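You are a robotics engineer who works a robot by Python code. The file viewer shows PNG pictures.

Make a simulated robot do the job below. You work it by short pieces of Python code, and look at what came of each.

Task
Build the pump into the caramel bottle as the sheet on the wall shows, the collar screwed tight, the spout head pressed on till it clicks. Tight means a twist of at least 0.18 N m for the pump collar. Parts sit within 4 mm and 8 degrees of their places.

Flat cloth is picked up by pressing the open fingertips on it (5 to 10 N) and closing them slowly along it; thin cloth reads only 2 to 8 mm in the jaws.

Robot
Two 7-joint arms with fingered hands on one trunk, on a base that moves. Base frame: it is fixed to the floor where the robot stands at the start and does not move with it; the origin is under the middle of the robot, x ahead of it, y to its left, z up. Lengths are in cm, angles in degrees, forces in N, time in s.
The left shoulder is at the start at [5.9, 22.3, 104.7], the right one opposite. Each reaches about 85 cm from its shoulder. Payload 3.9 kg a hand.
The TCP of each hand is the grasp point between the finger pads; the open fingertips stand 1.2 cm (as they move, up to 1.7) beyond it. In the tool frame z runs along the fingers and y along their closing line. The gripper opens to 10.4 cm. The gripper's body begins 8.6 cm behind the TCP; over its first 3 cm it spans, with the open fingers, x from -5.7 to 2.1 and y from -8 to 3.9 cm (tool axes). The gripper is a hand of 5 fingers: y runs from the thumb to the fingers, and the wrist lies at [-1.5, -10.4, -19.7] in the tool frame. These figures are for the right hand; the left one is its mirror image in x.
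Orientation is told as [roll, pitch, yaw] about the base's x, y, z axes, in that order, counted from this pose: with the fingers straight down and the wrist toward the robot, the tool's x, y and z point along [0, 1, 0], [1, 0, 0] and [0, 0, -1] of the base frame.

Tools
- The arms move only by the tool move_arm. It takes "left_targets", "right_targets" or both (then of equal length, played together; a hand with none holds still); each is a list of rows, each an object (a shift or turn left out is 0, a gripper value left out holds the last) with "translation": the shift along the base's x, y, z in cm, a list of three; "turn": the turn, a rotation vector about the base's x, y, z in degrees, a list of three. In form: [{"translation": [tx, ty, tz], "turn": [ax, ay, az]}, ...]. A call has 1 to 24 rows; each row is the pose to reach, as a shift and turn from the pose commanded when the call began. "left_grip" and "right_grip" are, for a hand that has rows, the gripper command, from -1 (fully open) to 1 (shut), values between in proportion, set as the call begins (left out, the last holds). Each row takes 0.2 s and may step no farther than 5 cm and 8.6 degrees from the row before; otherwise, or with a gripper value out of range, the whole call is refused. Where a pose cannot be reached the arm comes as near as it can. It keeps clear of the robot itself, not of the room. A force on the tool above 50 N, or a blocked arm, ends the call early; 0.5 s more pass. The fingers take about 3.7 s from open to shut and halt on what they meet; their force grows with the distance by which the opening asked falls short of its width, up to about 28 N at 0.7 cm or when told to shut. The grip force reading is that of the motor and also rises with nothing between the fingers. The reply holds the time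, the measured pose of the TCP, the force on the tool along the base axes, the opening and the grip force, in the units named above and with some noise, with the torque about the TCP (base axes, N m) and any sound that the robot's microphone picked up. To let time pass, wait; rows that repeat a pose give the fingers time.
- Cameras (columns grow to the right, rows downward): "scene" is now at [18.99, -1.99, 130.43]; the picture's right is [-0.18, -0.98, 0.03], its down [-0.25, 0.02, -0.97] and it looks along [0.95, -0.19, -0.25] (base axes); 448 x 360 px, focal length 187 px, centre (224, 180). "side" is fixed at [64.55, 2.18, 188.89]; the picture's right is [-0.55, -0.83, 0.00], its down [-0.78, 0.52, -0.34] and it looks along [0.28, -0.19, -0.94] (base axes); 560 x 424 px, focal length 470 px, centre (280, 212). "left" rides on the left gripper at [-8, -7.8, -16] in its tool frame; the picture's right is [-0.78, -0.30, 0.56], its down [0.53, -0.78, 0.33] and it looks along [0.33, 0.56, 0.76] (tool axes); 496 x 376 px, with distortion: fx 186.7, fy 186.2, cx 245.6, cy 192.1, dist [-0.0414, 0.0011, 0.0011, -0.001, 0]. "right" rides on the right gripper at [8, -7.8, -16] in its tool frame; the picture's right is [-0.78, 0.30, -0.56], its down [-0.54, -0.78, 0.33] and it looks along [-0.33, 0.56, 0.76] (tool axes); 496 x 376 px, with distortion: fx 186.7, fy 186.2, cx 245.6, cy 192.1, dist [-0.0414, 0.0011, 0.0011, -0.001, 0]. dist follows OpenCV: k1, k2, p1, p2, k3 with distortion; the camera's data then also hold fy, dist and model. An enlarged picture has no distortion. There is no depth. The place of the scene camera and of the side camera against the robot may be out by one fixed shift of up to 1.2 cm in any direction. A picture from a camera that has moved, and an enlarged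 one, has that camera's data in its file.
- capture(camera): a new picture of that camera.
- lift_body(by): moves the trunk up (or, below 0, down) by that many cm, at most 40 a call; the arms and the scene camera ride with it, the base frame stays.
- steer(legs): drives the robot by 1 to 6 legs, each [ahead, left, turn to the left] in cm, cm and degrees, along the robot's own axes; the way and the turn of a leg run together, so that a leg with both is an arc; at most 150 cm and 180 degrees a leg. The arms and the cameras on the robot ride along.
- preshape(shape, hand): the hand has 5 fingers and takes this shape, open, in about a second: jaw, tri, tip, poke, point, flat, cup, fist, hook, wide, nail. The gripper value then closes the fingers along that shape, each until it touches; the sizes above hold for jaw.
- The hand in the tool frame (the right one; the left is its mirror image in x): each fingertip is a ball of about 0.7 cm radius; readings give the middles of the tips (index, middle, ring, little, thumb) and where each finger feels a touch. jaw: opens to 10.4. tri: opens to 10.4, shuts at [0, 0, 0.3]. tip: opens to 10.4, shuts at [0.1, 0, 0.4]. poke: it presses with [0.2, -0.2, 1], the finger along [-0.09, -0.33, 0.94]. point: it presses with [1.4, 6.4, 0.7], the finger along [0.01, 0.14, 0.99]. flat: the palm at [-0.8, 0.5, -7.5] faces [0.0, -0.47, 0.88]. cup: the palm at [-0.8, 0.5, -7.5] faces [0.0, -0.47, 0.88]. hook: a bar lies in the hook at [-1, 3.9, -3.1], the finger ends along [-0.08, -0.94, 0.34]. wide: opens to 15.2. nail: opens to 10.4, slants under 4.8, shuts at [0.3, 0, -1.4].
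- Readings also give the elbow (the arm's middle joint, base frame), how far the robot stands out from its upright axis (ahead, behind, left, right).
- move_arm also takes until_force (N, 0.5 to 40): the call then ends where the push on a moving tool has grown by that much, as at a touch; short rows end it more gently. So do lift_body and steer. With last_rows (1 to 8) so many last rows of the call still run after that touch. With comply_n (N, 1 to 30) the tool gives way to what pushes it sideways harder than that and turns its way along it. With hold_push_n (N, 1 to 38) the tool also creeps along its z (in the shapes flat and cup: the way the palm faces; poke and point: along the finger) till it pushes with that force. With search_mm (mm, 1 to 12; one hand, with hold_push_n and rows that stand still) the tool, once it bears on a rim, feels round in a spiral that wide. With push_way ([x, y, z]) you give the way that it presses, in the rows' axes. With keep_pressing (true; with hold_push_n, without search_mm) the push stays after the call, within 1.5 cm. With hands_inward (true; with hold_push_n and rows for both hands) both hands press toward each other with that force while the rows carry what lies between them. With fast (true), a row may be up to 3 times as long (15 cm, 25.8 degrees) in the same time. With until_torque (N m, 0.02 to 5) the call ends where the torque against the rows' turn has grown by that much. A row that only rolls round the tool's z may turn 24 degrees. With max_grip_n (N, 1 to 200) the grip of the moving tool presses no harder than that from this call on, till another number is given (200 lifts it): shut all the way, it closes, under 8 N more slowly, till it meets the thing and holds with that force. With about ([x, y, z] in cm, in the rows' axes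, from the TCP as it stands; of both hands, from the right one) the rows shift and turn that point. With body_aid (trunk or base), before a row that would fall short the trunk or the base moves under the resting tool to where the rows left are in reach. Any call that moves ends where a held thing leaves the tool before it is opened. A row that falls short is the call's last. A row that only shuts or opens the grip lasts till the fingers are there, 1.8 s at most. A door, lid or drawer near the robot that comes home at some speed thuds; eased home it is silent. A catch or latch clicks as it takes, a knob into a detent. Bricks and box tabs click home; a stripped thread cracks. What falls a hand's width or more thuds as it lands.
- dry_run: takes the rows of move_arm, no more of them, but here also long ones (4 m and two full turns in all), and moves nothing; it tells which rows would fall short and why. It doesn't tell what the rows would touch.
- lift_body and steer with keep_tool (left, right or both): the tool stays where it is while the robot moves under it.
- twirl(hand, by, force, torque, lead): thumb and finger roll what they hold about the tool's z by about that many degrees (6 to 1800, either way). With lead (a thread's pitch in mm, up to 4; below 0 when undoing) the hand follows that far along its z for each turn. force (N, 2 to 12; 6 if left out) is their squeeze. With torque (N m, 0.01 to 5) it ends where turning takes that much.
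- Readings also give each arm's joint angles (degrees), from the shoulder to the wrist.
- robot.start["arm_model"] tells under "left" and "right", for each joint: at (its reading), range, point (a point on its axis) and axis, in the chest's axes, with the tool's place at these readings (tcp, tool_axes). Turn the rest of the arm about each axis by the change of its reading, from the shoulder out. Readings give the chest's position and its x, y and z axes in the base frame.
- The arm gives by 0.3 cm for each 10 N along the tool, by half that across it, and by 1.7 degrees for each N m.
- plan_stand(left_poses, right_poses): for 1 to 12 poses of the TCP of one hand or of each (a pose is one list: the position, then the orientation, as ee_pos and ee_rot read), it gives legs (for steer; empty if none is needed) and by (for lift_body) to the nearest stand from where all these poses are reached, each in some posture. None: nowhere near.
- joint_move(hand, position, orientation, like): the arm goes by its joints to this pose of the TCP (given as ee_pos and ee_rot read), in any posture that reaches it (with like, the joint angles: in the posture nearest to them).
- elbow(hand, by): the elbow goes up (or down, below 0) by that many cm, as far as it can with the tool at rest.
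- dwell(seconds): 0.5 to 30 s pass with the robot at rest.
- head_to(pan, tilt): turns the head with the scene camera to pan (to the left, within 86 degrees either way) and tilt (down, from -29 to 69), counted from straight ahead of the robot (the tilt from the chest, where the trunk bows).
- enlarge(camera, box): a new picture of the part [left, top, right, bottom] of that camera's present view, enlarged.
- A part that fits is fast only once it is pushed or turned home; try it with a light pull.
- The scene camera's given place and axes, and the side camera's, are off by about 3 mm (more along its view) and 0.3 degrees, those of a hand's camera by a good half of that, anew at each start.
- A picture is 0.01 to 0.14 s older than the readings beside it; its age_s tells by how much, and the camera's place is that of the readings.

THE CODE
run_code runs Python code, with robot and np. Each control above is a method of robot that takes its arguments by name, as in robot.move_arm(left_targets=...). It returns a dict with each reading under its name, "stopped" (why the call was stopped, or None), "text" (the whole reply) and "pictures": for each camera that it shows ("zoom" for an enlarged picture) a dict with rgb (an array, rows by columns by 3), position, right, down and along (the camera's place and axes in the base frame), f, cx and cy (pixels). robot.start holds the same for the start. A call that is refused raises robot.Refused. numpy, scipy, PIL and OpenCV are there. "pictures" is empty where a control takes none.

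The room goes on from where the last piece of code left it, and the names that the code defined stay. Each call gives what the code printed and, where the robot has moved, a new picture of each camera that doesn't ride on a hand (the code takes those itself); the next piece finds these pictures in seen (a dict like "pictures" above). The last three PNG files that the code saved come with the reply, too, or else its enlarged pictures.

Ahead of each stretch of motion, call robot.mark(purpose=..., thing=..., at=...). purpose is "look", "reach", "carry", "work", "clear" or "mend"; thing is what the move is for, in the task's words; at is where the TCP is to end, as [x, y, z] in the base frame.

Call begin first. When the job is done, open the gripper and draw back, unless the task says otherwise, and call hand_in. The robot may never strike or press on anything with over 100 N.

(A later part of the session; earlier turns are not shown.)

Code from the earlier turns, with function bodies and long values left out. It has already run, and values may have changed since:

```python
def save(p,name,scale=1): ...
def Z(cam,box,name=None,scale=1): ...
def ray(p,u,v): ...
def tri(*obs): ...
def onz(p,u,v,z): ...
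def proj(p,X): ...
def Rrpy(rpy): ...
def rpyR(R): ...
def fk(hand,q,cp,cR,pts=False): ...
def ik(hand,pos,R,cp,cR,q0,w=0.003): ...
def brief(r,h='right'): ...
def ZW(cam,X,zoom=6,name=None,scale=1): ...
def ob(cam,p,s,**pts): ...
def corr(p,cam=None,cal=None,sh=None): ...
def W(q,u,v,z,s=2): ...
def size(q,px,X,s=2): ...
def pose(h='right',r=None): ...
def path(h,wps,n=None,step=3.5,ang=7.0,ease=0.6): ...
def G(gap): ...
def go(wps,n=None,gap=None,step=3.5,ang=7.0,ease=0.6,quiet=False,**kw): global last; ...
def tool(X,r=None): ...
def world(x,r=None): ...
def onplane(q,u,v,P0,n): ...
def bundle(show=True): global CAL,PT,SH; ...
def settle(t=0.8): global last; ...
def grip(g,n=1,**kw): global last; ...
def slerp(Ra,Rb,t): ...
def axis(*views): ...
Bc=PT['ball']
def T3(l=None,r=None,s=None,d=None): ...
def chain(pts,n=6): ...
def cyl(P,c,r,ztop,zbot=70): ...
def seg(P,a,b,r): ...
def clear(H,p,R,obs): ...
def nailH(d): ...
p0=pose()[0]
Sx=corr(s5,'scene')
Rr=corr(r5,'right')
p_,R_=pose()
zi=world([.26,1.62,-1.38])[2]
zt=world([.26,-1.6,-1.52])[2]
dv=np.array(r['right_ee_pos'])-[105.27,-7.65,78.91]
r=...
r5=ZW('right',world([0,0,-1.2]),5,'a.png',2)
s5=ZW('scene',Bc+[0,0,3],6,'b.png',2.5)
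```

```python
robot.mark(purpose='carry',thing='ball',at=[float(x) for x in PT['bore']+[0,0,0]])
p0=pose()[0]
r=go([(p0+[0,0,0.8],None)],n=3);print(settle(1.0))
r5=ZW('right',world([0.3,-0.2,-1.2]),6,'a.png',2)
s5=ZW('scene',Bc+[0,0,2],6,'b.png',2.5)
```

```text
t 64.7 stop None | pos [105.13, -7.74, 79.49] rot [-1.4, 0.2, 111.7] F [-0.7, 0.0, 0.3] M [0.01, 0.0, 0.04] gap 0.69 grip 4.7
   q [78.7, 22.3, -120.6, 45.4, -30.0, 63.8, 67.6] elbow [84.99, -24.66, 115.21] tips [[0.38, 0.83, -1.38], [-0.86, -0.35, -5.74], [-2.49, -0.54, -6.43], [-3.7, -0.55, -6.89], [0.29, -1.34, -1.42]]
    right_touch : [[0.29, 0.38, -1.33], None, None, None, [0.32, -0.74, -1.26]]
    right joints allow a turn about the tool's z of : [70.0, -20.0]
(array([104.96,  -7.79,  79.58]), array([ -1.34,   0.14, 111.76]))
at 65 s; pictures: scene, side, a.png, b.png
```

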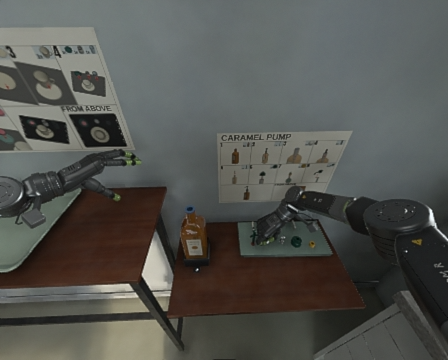

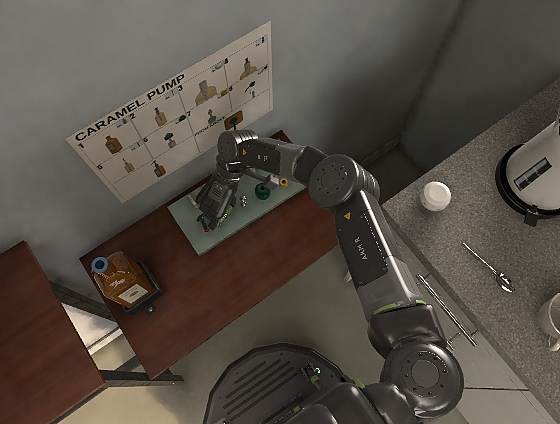

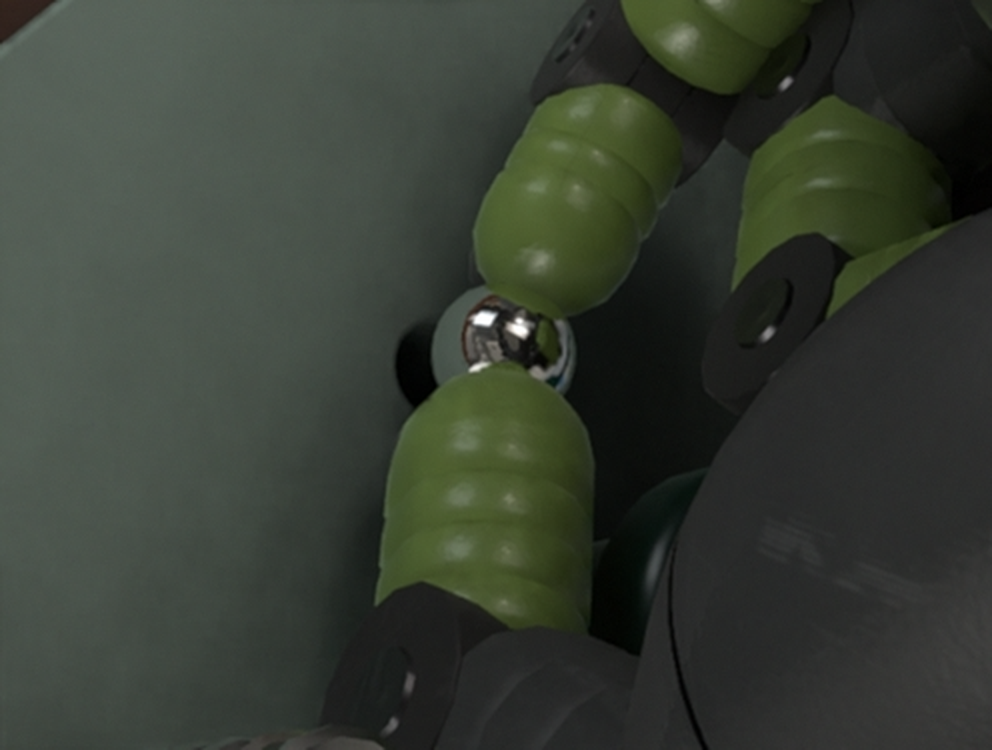

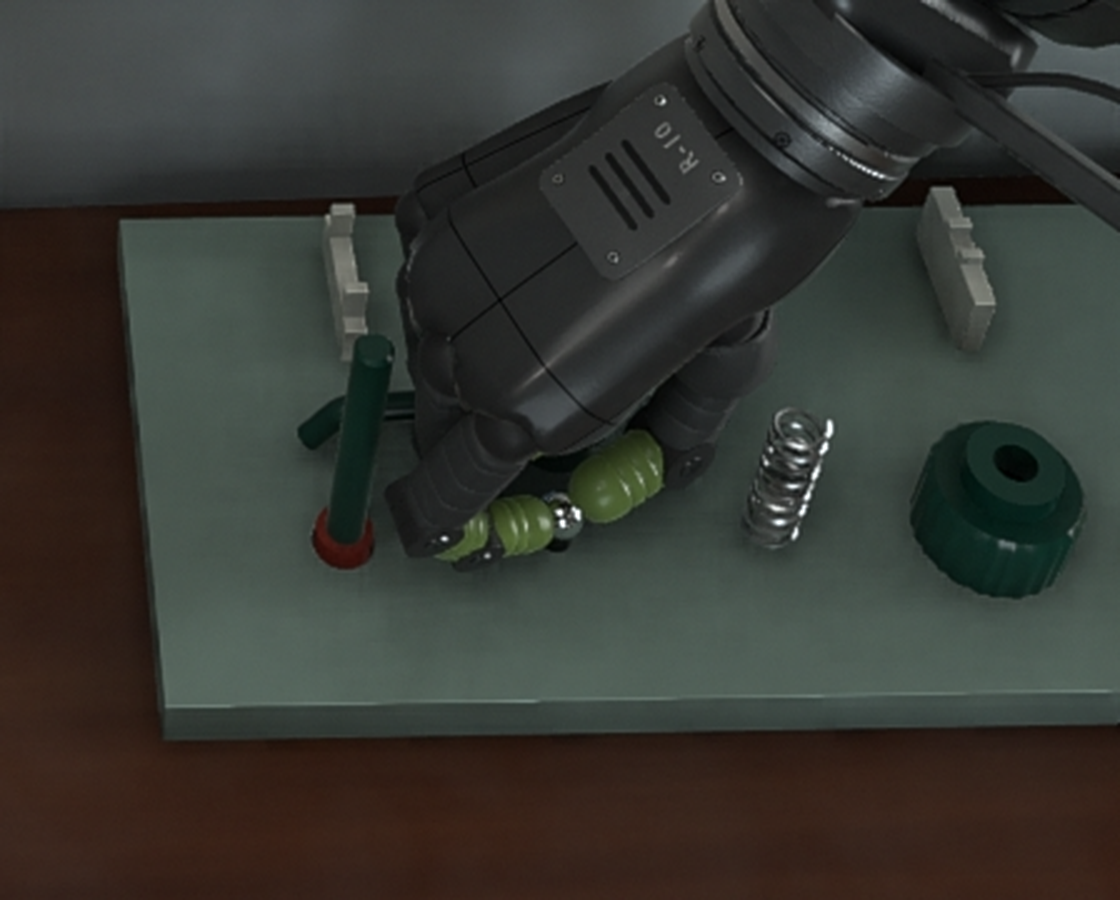

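```python
bt=np.array([0.3,-0.18,-1.22]);Bo=PT['bore'].copy()
rotb=[0,0,98];Rb=Rrpy(rotb);p0,Rs=pose()
Pe=Bo+[0,0,1.9]-Rb@bt
rows=path('right',[(p0+[-0.1,0,3],Rs),(p0+[-0.15,-0.1,10.5],Rs),([103.5,0,101],slerp(Rs,Rb,.5)),([101.5,12,105.8],Rb),(Pe,Rb)],24,ease=0.9)
print([np.round(x['translation'],1).tolist() for x in rows[:10]])
d=robot.dry_run(right_targets=rows);print(d['text'])
if 'every row is in reach' in d['text']:
    r=robot.move_arm(right_targets=rows);last=r;brief(r);print(settle(),Pe)
    r5=ZW('right',Bo+[0,0,1],5,'a.png',2)
    s5=ZW('scene',Bo+[0,0,1],6,'b.png',2.5)
    l5=ZW('left',Bo+[0,0,1],6,'c.png',2)
```

```text
[[-0.0, 0.0, 0.4], [-0.0, 0.0, 1.2], [-0.1, 0.0, 2.3], [-0.1, -0.0, 3.7], [-0.1, -0.0, 5.4], [-0.1, -0.1, 7.4], [-0.1, -0.1, 9.6], [-0.2, 0.1, 11.9], [-0.4, 1.0, 14.2], [-0.6, 2.4, 16.3]]
every row is in reach
right fingertips at the last pose, as now bent (base frame): [[100.6, 19.7, 105.8], [102.0, 18.7, 110.1], [103.7, 18.6, 110.8], [104.9, 18.8, 111.3], [101.0, 17.5, 105.9]]
t 69.9 stop None | pos [101.41, 18.88, 104.3] rot [0.1, 0.1, 98.2] F [0.4, -0.6, -1.2] M [-0.01, 0.01, -0.02] gap 0.65 grip 5.2
   q [109.6, 4.0, -119.9, 68.7, -27.5, 48.5, 120.0] elbow [86.13, -14.46, 132.35] tips [[0.38, 0.83, -1.38], [-0.86, -0.35, -5.74], [-2.48, -0.56, -6.4], [-3.7, -0.55, -6.89], [0.43, -1.28, -1.38]]
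    right_touch : [[0.38, 0.39, -1.2], None, None, None, [0.33, -0.72, -1.23]]
    right joints allow a turn about the tool's z of : [40.0, -50.0]
(array([101.35,  18.68, 104.36]), array([ 0.01, -0.  , 98.14])) [101.07  18.71 104.49]
at 70 s; pictures: scene, side, a.png, b.png, c.png
```

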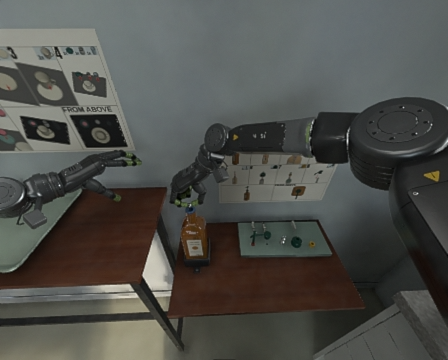

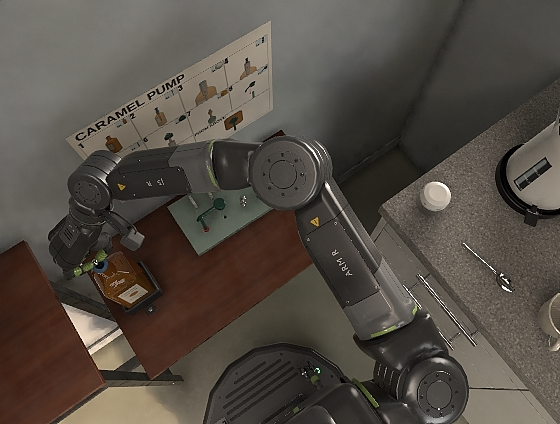

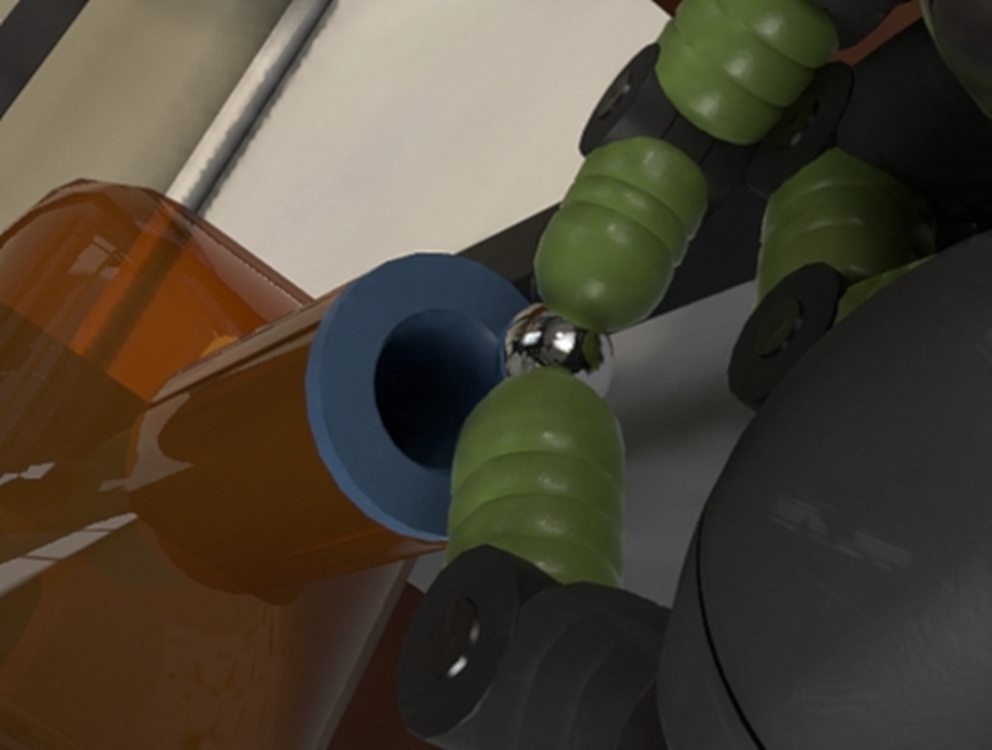

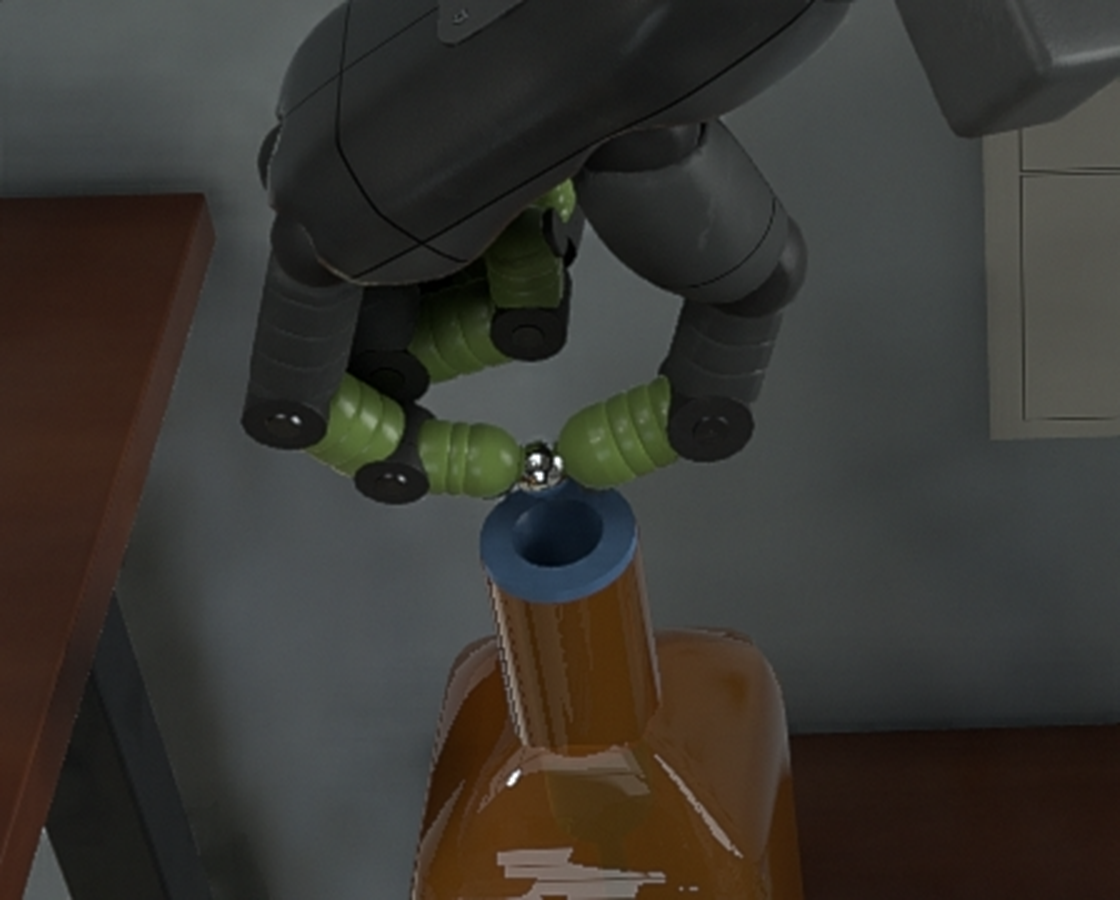

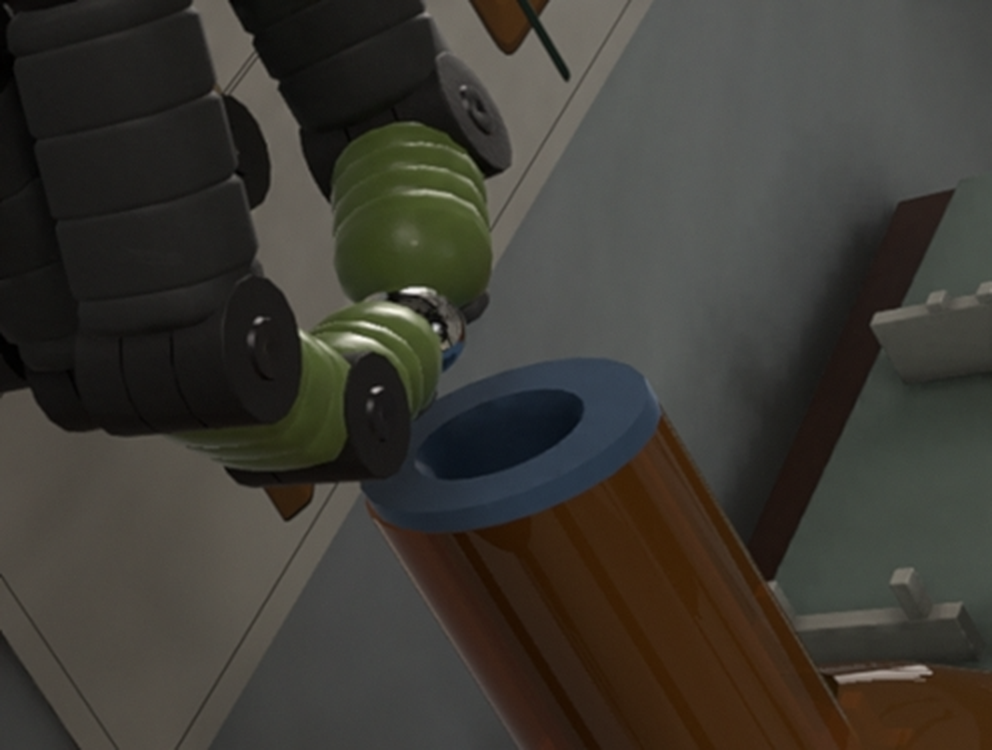

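```python
b_=T3((412,332),(557,362),(540,466));o_=T3((498,435),(441,388),(558,533))
dv=o_-b_;print(dv)
p0=pose()[0]
r=go([(p0+[dv[0],dv[1],dv[2]+0.78],None)],n=4);print(settle(0.5))
r5=ZW('right',Bo+[0,0,1],5,'a.png',2)
s5=ZW('scene',Bo+[0,0,1],6,'b.png',2.5)
l5=ZW('left',Bo+[0,0,1],6,'c.png',2)
```

```text
[101.08  18.56 105.39] [0.05 0.11 0.13] tool [ 0.28 -0.09 -1.03]
    [100.85  18.41 103.7 ] [0.05 0.1  0.09] tool [ 0.53 -0.2   0.66]
[-0.23 -0.15 -1.69]
t 71.1 stop None | pos [101.0, 18.66, 103.61] rot [0.0, 0.1, 98.2] F [0.1, -0.6, 0.0] M [0.01, 0.03, 0.01] gap 0.65 grip 5.3
   q [109.2, 4.6, -120.3, 70.3, -27.9, 47.1, 119.9] elbow [86.44, -14.7, 132.26] tips [[0.38, 0.83, -1.38], [-0.86, -0.35, -5.74], [-2.48, -0.56, -6.4], [-3.7, -0.55, -6.89], [0.43, -1.28, -1.38]]
    right_touch : [[0.41, 0.45, -1.25], None, None, None, [0.47, -0.72, -1.24]]
    right joints allow a turn about the tool's z of : [40.0, -50.0]
(array([100.93,  18.53, 103.6 ]), array([-0.05, -0.04, 98.1 ]))
at 71 s; pictures: scene, side, a.png, b.png, c.png
```

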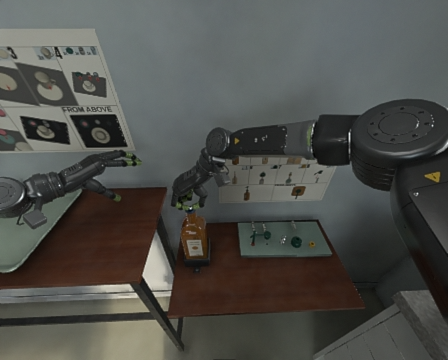

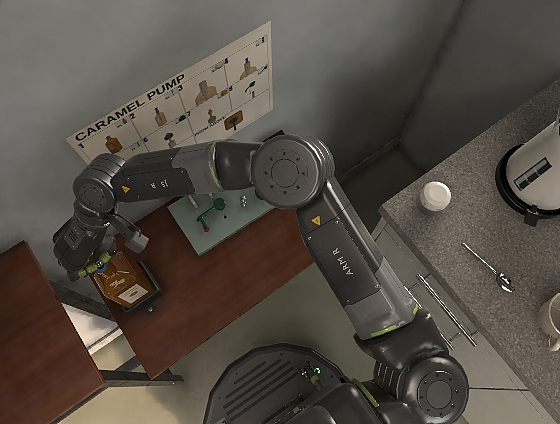

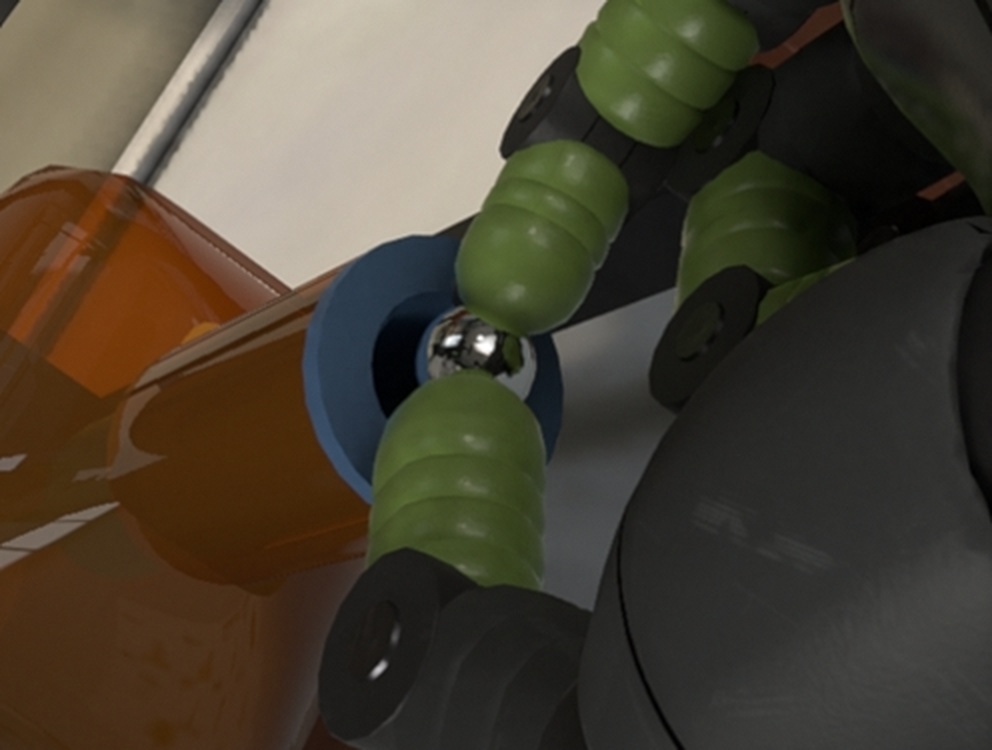

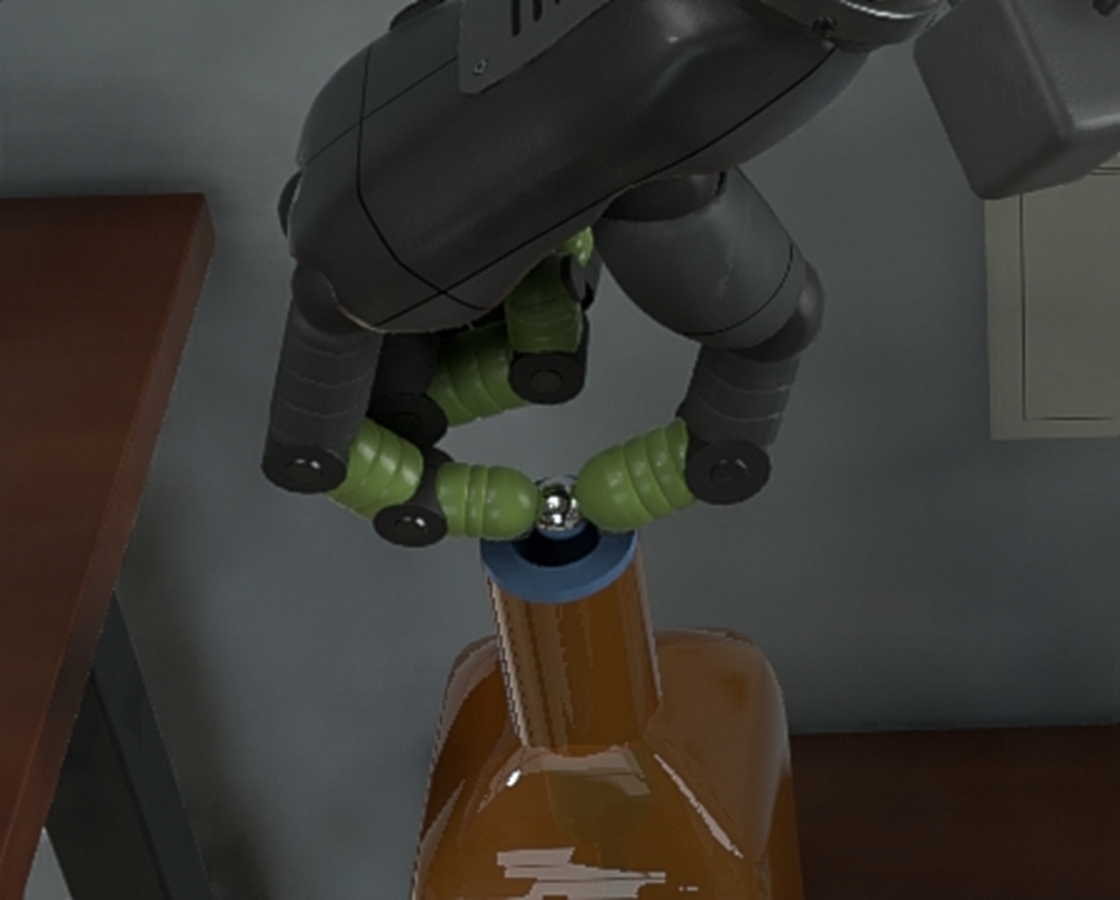

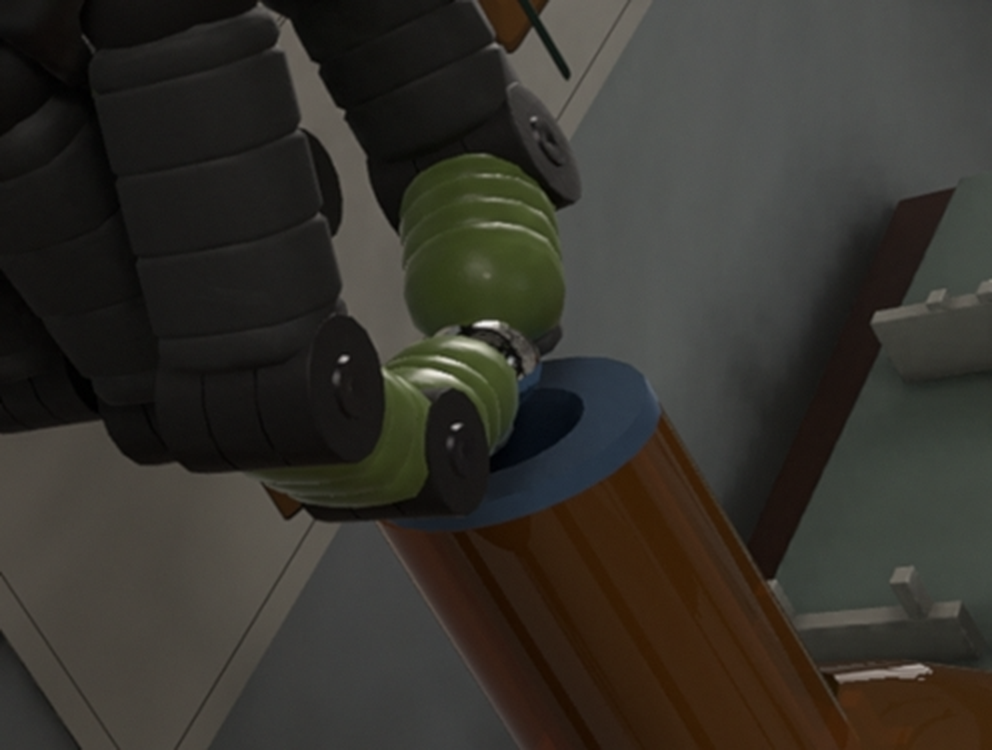

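```python
b_=T3((486,366),(477,364),(558,507));o_=T3((498,435),(440,374),(558,533))
dv=o_-b_;print(dv)
if np.hypot(*dv[:2])<0.25:
    robot.mark(purpose='clear',thing='ball',at=[float(x) for x in pose()[0]])
    r=grip(G(2.6));settle(0.8)
    r5=ZW('right',Bo+[0,0,0],3,'a.png',2)
    s5=ZW('scene',Bo+[0,0,-4],6,'b.png',2.5)
    d5=ZW('side',Bo+[0,0,-4],6,'c.png',2)
```

```text
[100.68  18.32 104.64] [0.03 0.04 0.04] tool [ 0.28 -0.17 -1.04]
    [100.81  18.48 103.76] [0.04 0.05 0.01] tool [ 0.13 -0.03 -0.16]
[ 0.13  0.16 -0.88]
t 72.6 stop None | pos [101.0, 18.67, 103.62] rot [0.0, 0.1, 98.2] F [0.1, -0.4, 0.0] M [-0.01, 0.01, -0.01] gap 2.5 grip 0.0
   q [109.2, 4.6, -120.3, 70.3, -27.9, 47.2, 119.9] elbow [86.44, -14.7, 132.26] tips [[0.31, 2.01, -1.29], [-0.83, -0.42, -4.81], [-2.45, -0.62, -5.65], [-3.64, -0.77, -6.34], [0.27, -2.14, -1.49]]
    left_mean force : [-0.07, 0.04, -0.03]
    right_mean force : [-0.19, -0.01, 0.07]
    right joints allow a turn about the tool's z of : [40.0, -50.0]
at 73 s; pictures: scene, side, a.png, b.png, c.png
```

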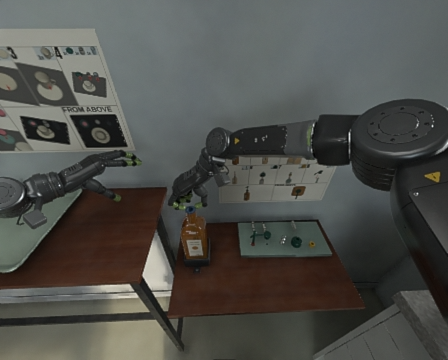

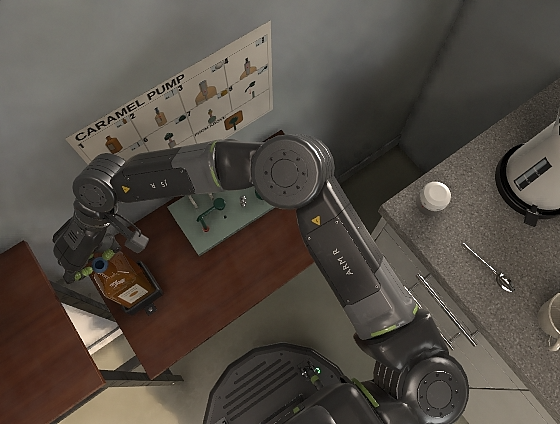

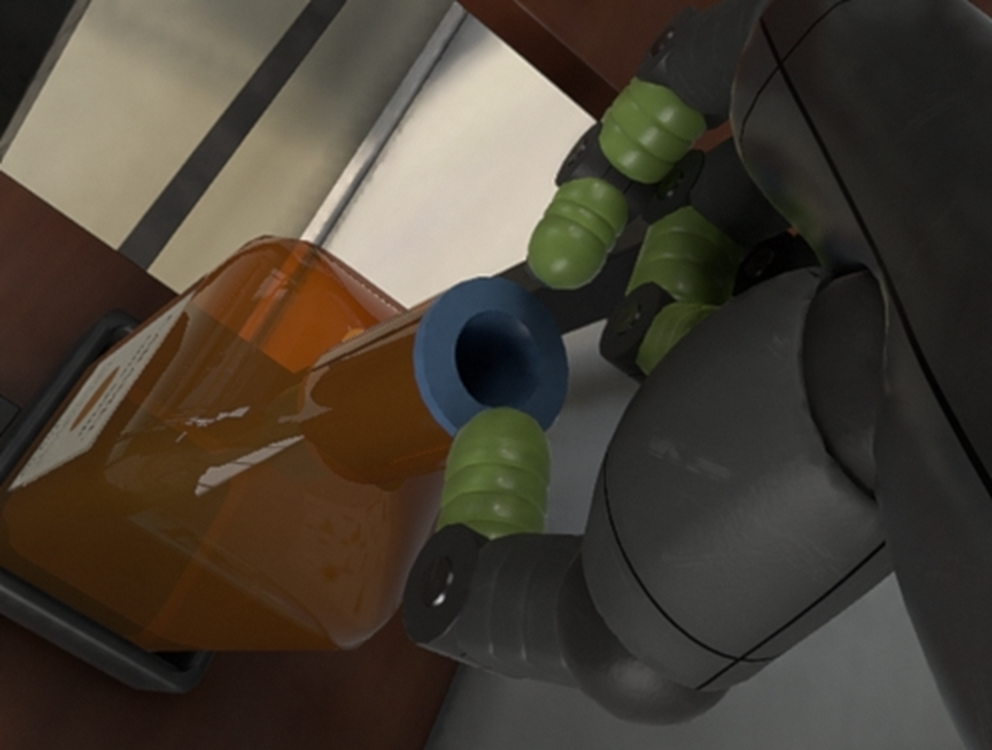

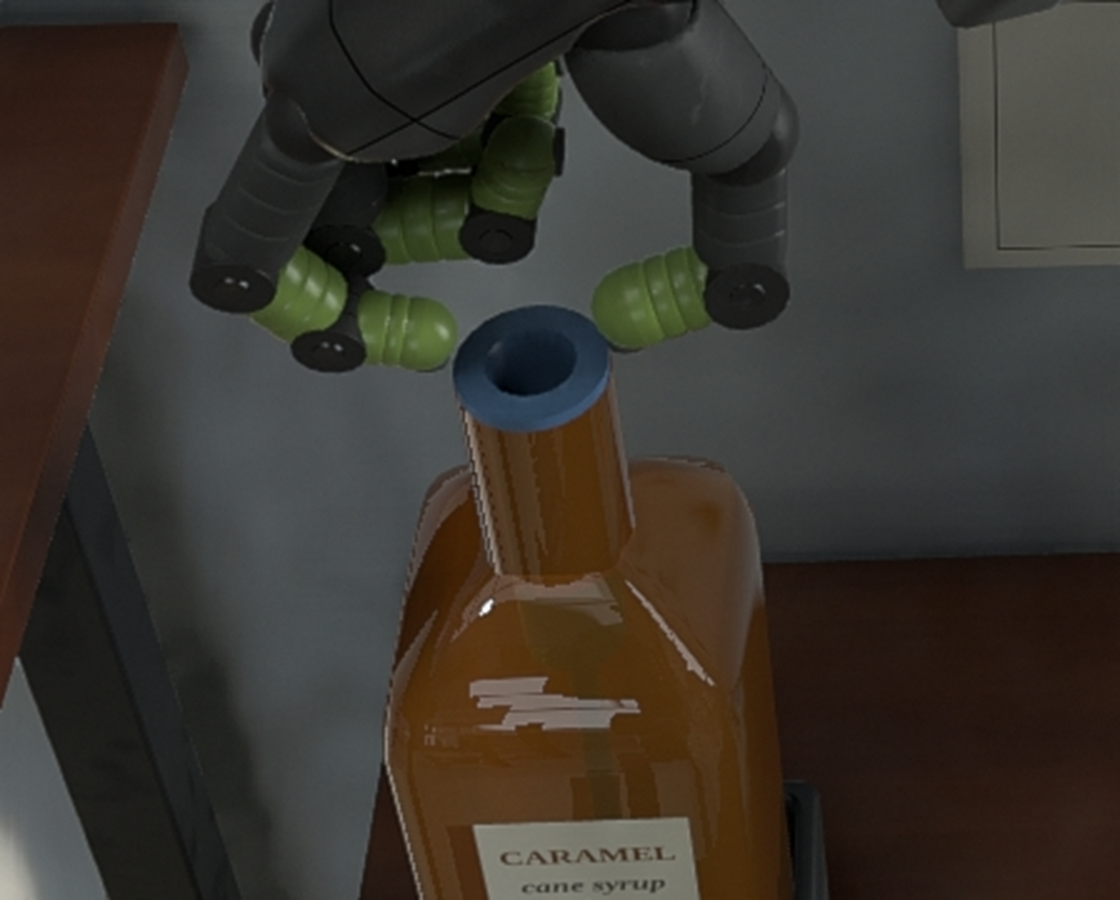

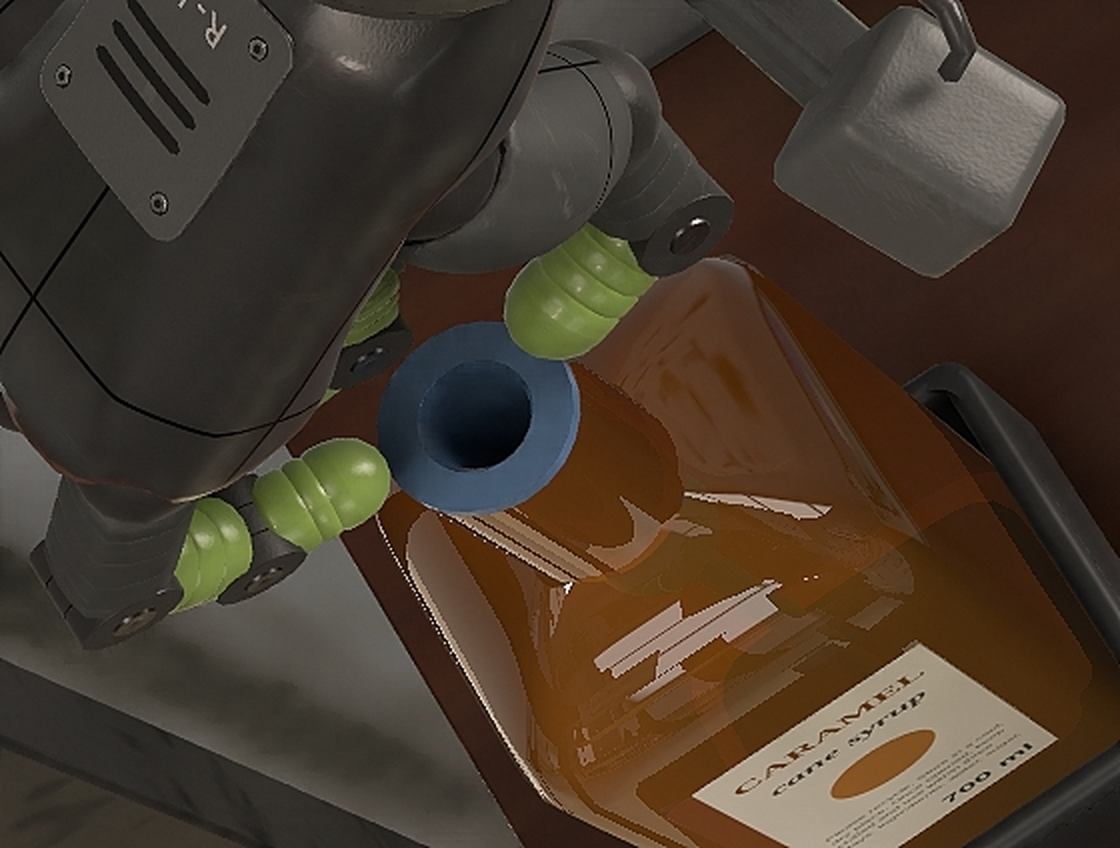

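```python
ob('right',r5,2,bore=(497,361));ob('scene',s5,2.5,bore=(531,362))
p0,Rs=pose()
robot.mark(purpose='clear',thing='ball',at=[float(x) for x in p0+[0.3,-3.5,4]])
r=go([(p0+[0,-0.5,2.2],None),(p0+[0.3,-3.5,4],[0,0,96])],n=3,quiet=True)
Sp=np.array([104.9,-13.38,83.3]);rots=[0,0,82];Rsp=Rrpy(rots)
Ps=Sp-Rsp@[0,-0.1,0.35]
robot.mark(purpose='reach',thing='spring',at=[float(x) for x in Ps])
r=robot.preshape(shape='tip',hand='right');last=r;settle(0)
rows=path('right',[([102.5,4,106.5],[0,0,91]),([104.6,-11,96],rots),(Ps+[0,0,3.2],rots)],17,ease=0.9)
d=robot.dry_run(right_targets=rows);print(d['text'])
if 'every row is in reach' in d['text']:
    r=robot.move_arm(right_targets=rows,right_grip=G(2.6));last=r;brief(r);print(settle())
    r5=ZW('right',Sp,4,'a.png',2)
    s5=ZW('scene',Sp,6,'b.png',2.5)
    l5=ZW('left',Sp,6,'c.png',2)
```

```text
every row is in reach
right fingertips at the last pose, as now bent (base frame): [[105.9, -7.6, 86.3], [105.8, -13.7, 91.4], [107.5, -14.3, 92.1], [108.7, -14.5, 92.8], [104.1, -18.9, 86.4]]
t 78.5 stop None | pos [105.35, -13.31, 86.57] rot [0.1, -0.2, 81.9] F [-0.1, -0.4, 0.2] M [0.01, 0.01, 0.0] gap 2.23 grip 0.0
   q [90.6, 40.3, -123.4, 70.0, -32.7, 45.2, 96.0] elbow [81.15, -33.95, 121.89] tips [[0.08, 1.89, 0.37], [-0.85, -0.36, -4.75], [-2.54, -0.79, -5.5], [-3.72, -0.8, -6.27], [-0.05, -2.07, 0.34]]
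    right joints allow a turn about the tool's z of : [30.0, -300.0]
(array([105.19, -13.34,  86.62]), array([ 0.1 , -0.1 , 81.87]))
at 79 s; pictures: scene, side, a.png, b.png, c.png
```

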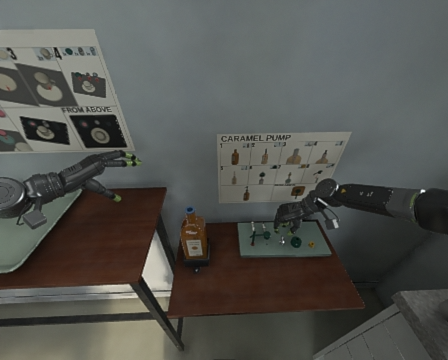

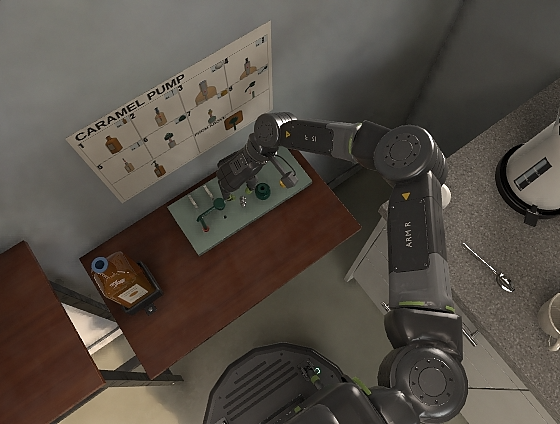

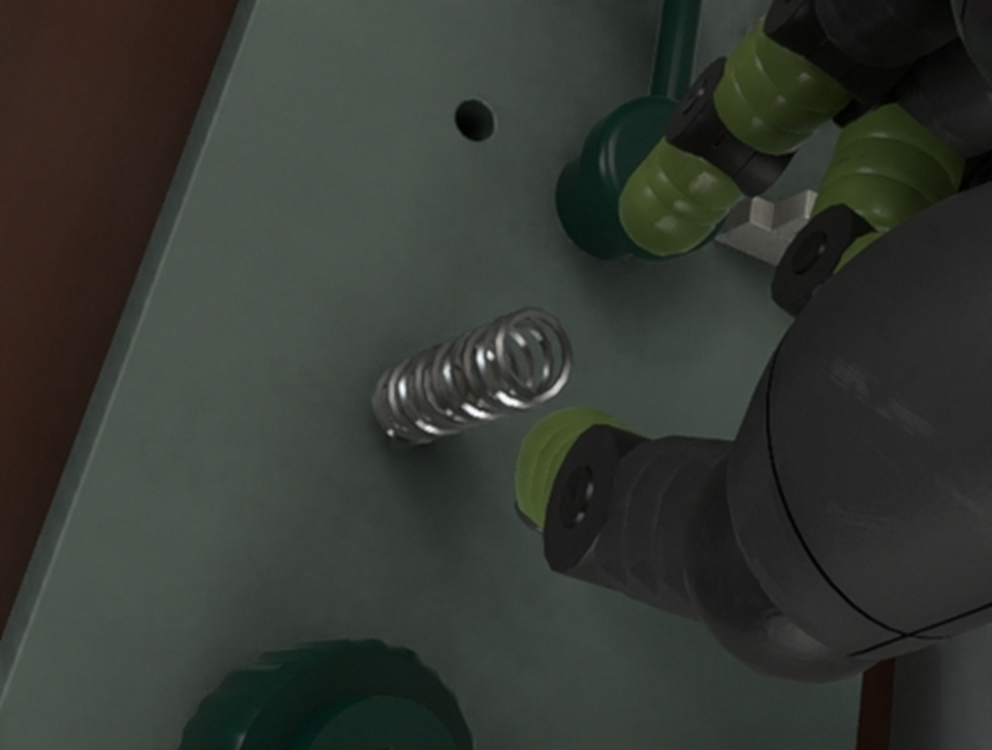

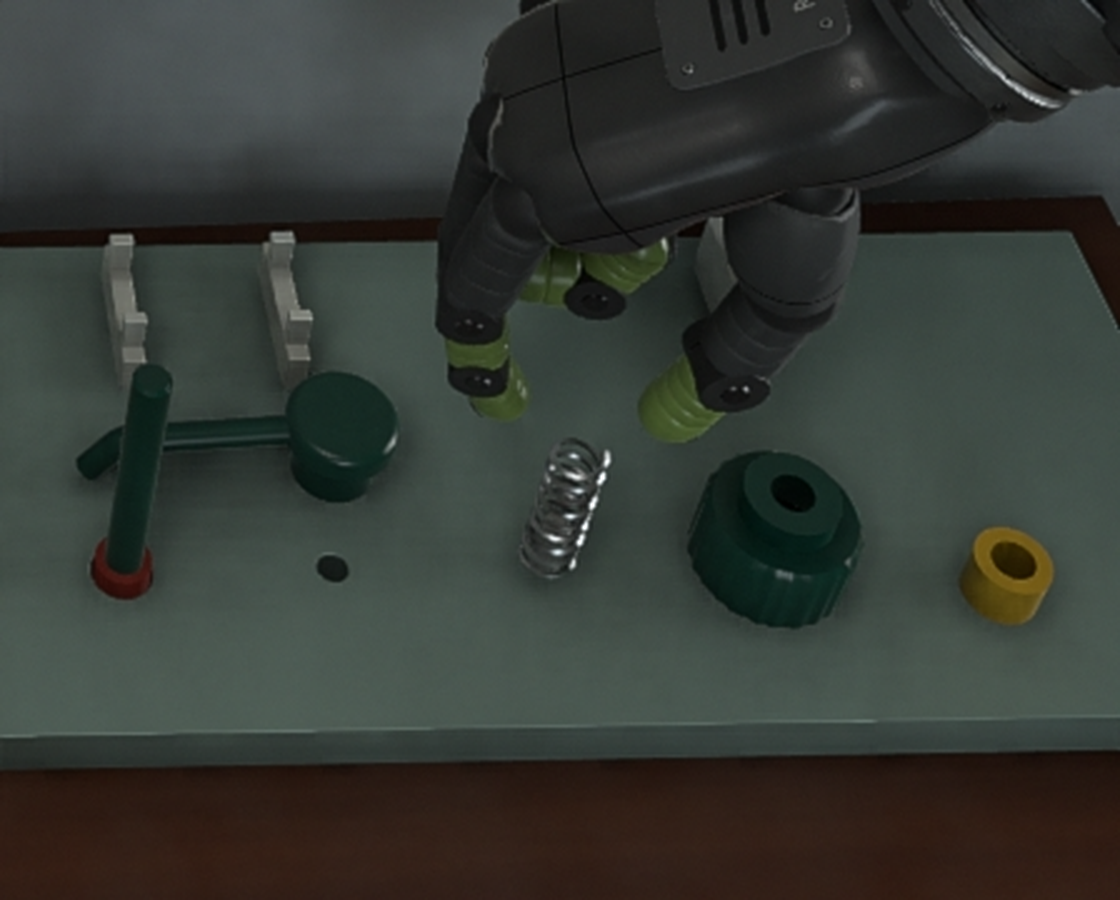

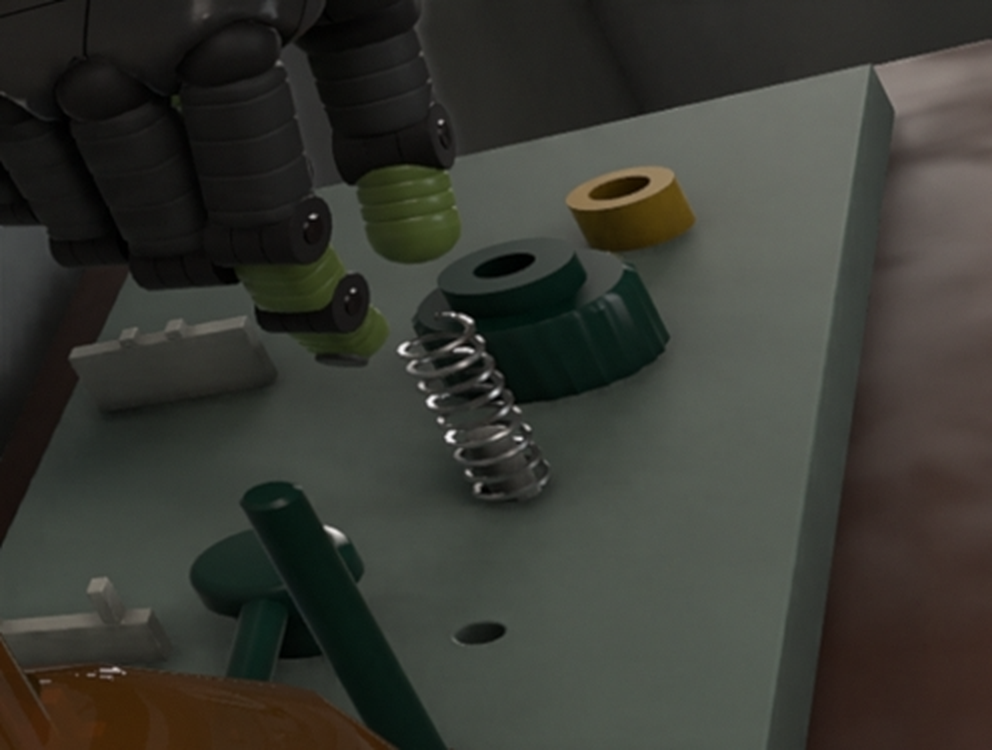

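```python
def AX(l=None,r=None,s=None,d=None):
    v=[]
    if l: v.append((corr(l5,'left'),l[0],l[1]))
    if r: v.append((corr(r5,'right'),r[0],r[1]))
    if s: v.append((corr(s5,'scene'),np.array(s[0])*.8,np.array(s[1])*.8))
    if d: v.append((corr(d5,'side'),d[0],d[1]))
    return axis(*v)
ax=AX(((443,347),(508,474)),((533,358),(404,403)),((578,466),(550,552)))
print(ax(80),ax(83.3));top=T3((438,333),(533,358),(579,462))
i_=T3((345,333),(667,208),(500,393));t_=T3((412,230),(570,462),(673,410))
dv=ax(top[2]-1.0)-(i_+t_)/2;print(dv)
p0=pose()[0];tg=p0+dv
r=go([(p0+[dv[0]+.08,dv[1],-1],None),(tg+[.08,0,0],None)],n=4);print(settle(0.3),tg)
e=pose()[1].T@(pose()[0]-tg);print('err tool',e)
if abs(e[0])<0.15:
    r=grip(1,n=1,max_grip_n=6);print(settle(0.5))
r5=ZW('right',Sp,5,'a.png',2)
s5=ZW('scene',Sp,6,'b.png',2.5)
l5=ZW('left',Sp,6,'c.png',2)
```

```text
[104.96 -13.5   80.  ] [104.96 -13.53  83.3 ]
    [104.88 -13.55  84.33] [0.1  0.08 0.14] tool [ 0.27 -0.26  2.29]
    [105.59 -11.4   86.08] [0.07 0.07 0.08] tool [-0.12  1.97  0.54]
    [104.94 -15.39  86.27] [0.1  0.12 0.03] tool [-0.04 -2.07  0.35]
[-0.31 -0.13 -2.84]
t 79.7 stop None | pos [104.86, -13.45, 83.73] rot [0.1, -0.2, 81.9] F [0.0, 0.4, 0.2] M [0.03, -0.01, 0.01] gap 2.23 grip 0.0
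   q [86.7, 39.7, -122.5, 67.9, -32.3, 44.0, 93.3] elbow [80.95, -33.49, 120.32] tips [[0.08, 1.89, 0.37], [-0.85, -0.36, -4.75], [-2.54, -0.79, -5.5], [-3.72, -0.8, -6.27], [-0.05, -2.07, 0.34]]
    right joints allow a turn about the tool's z of : [30.0, -70.0]
(array([104.7 , -13.42,  83.83]), array([ 0.05, -0.21, 81.97])) [104.88 -13.47  83.78]
err tool [ 0.19  0.02 -0.06]
at 80 s; pictures: scene, side, a.png, b.png, c.png
```

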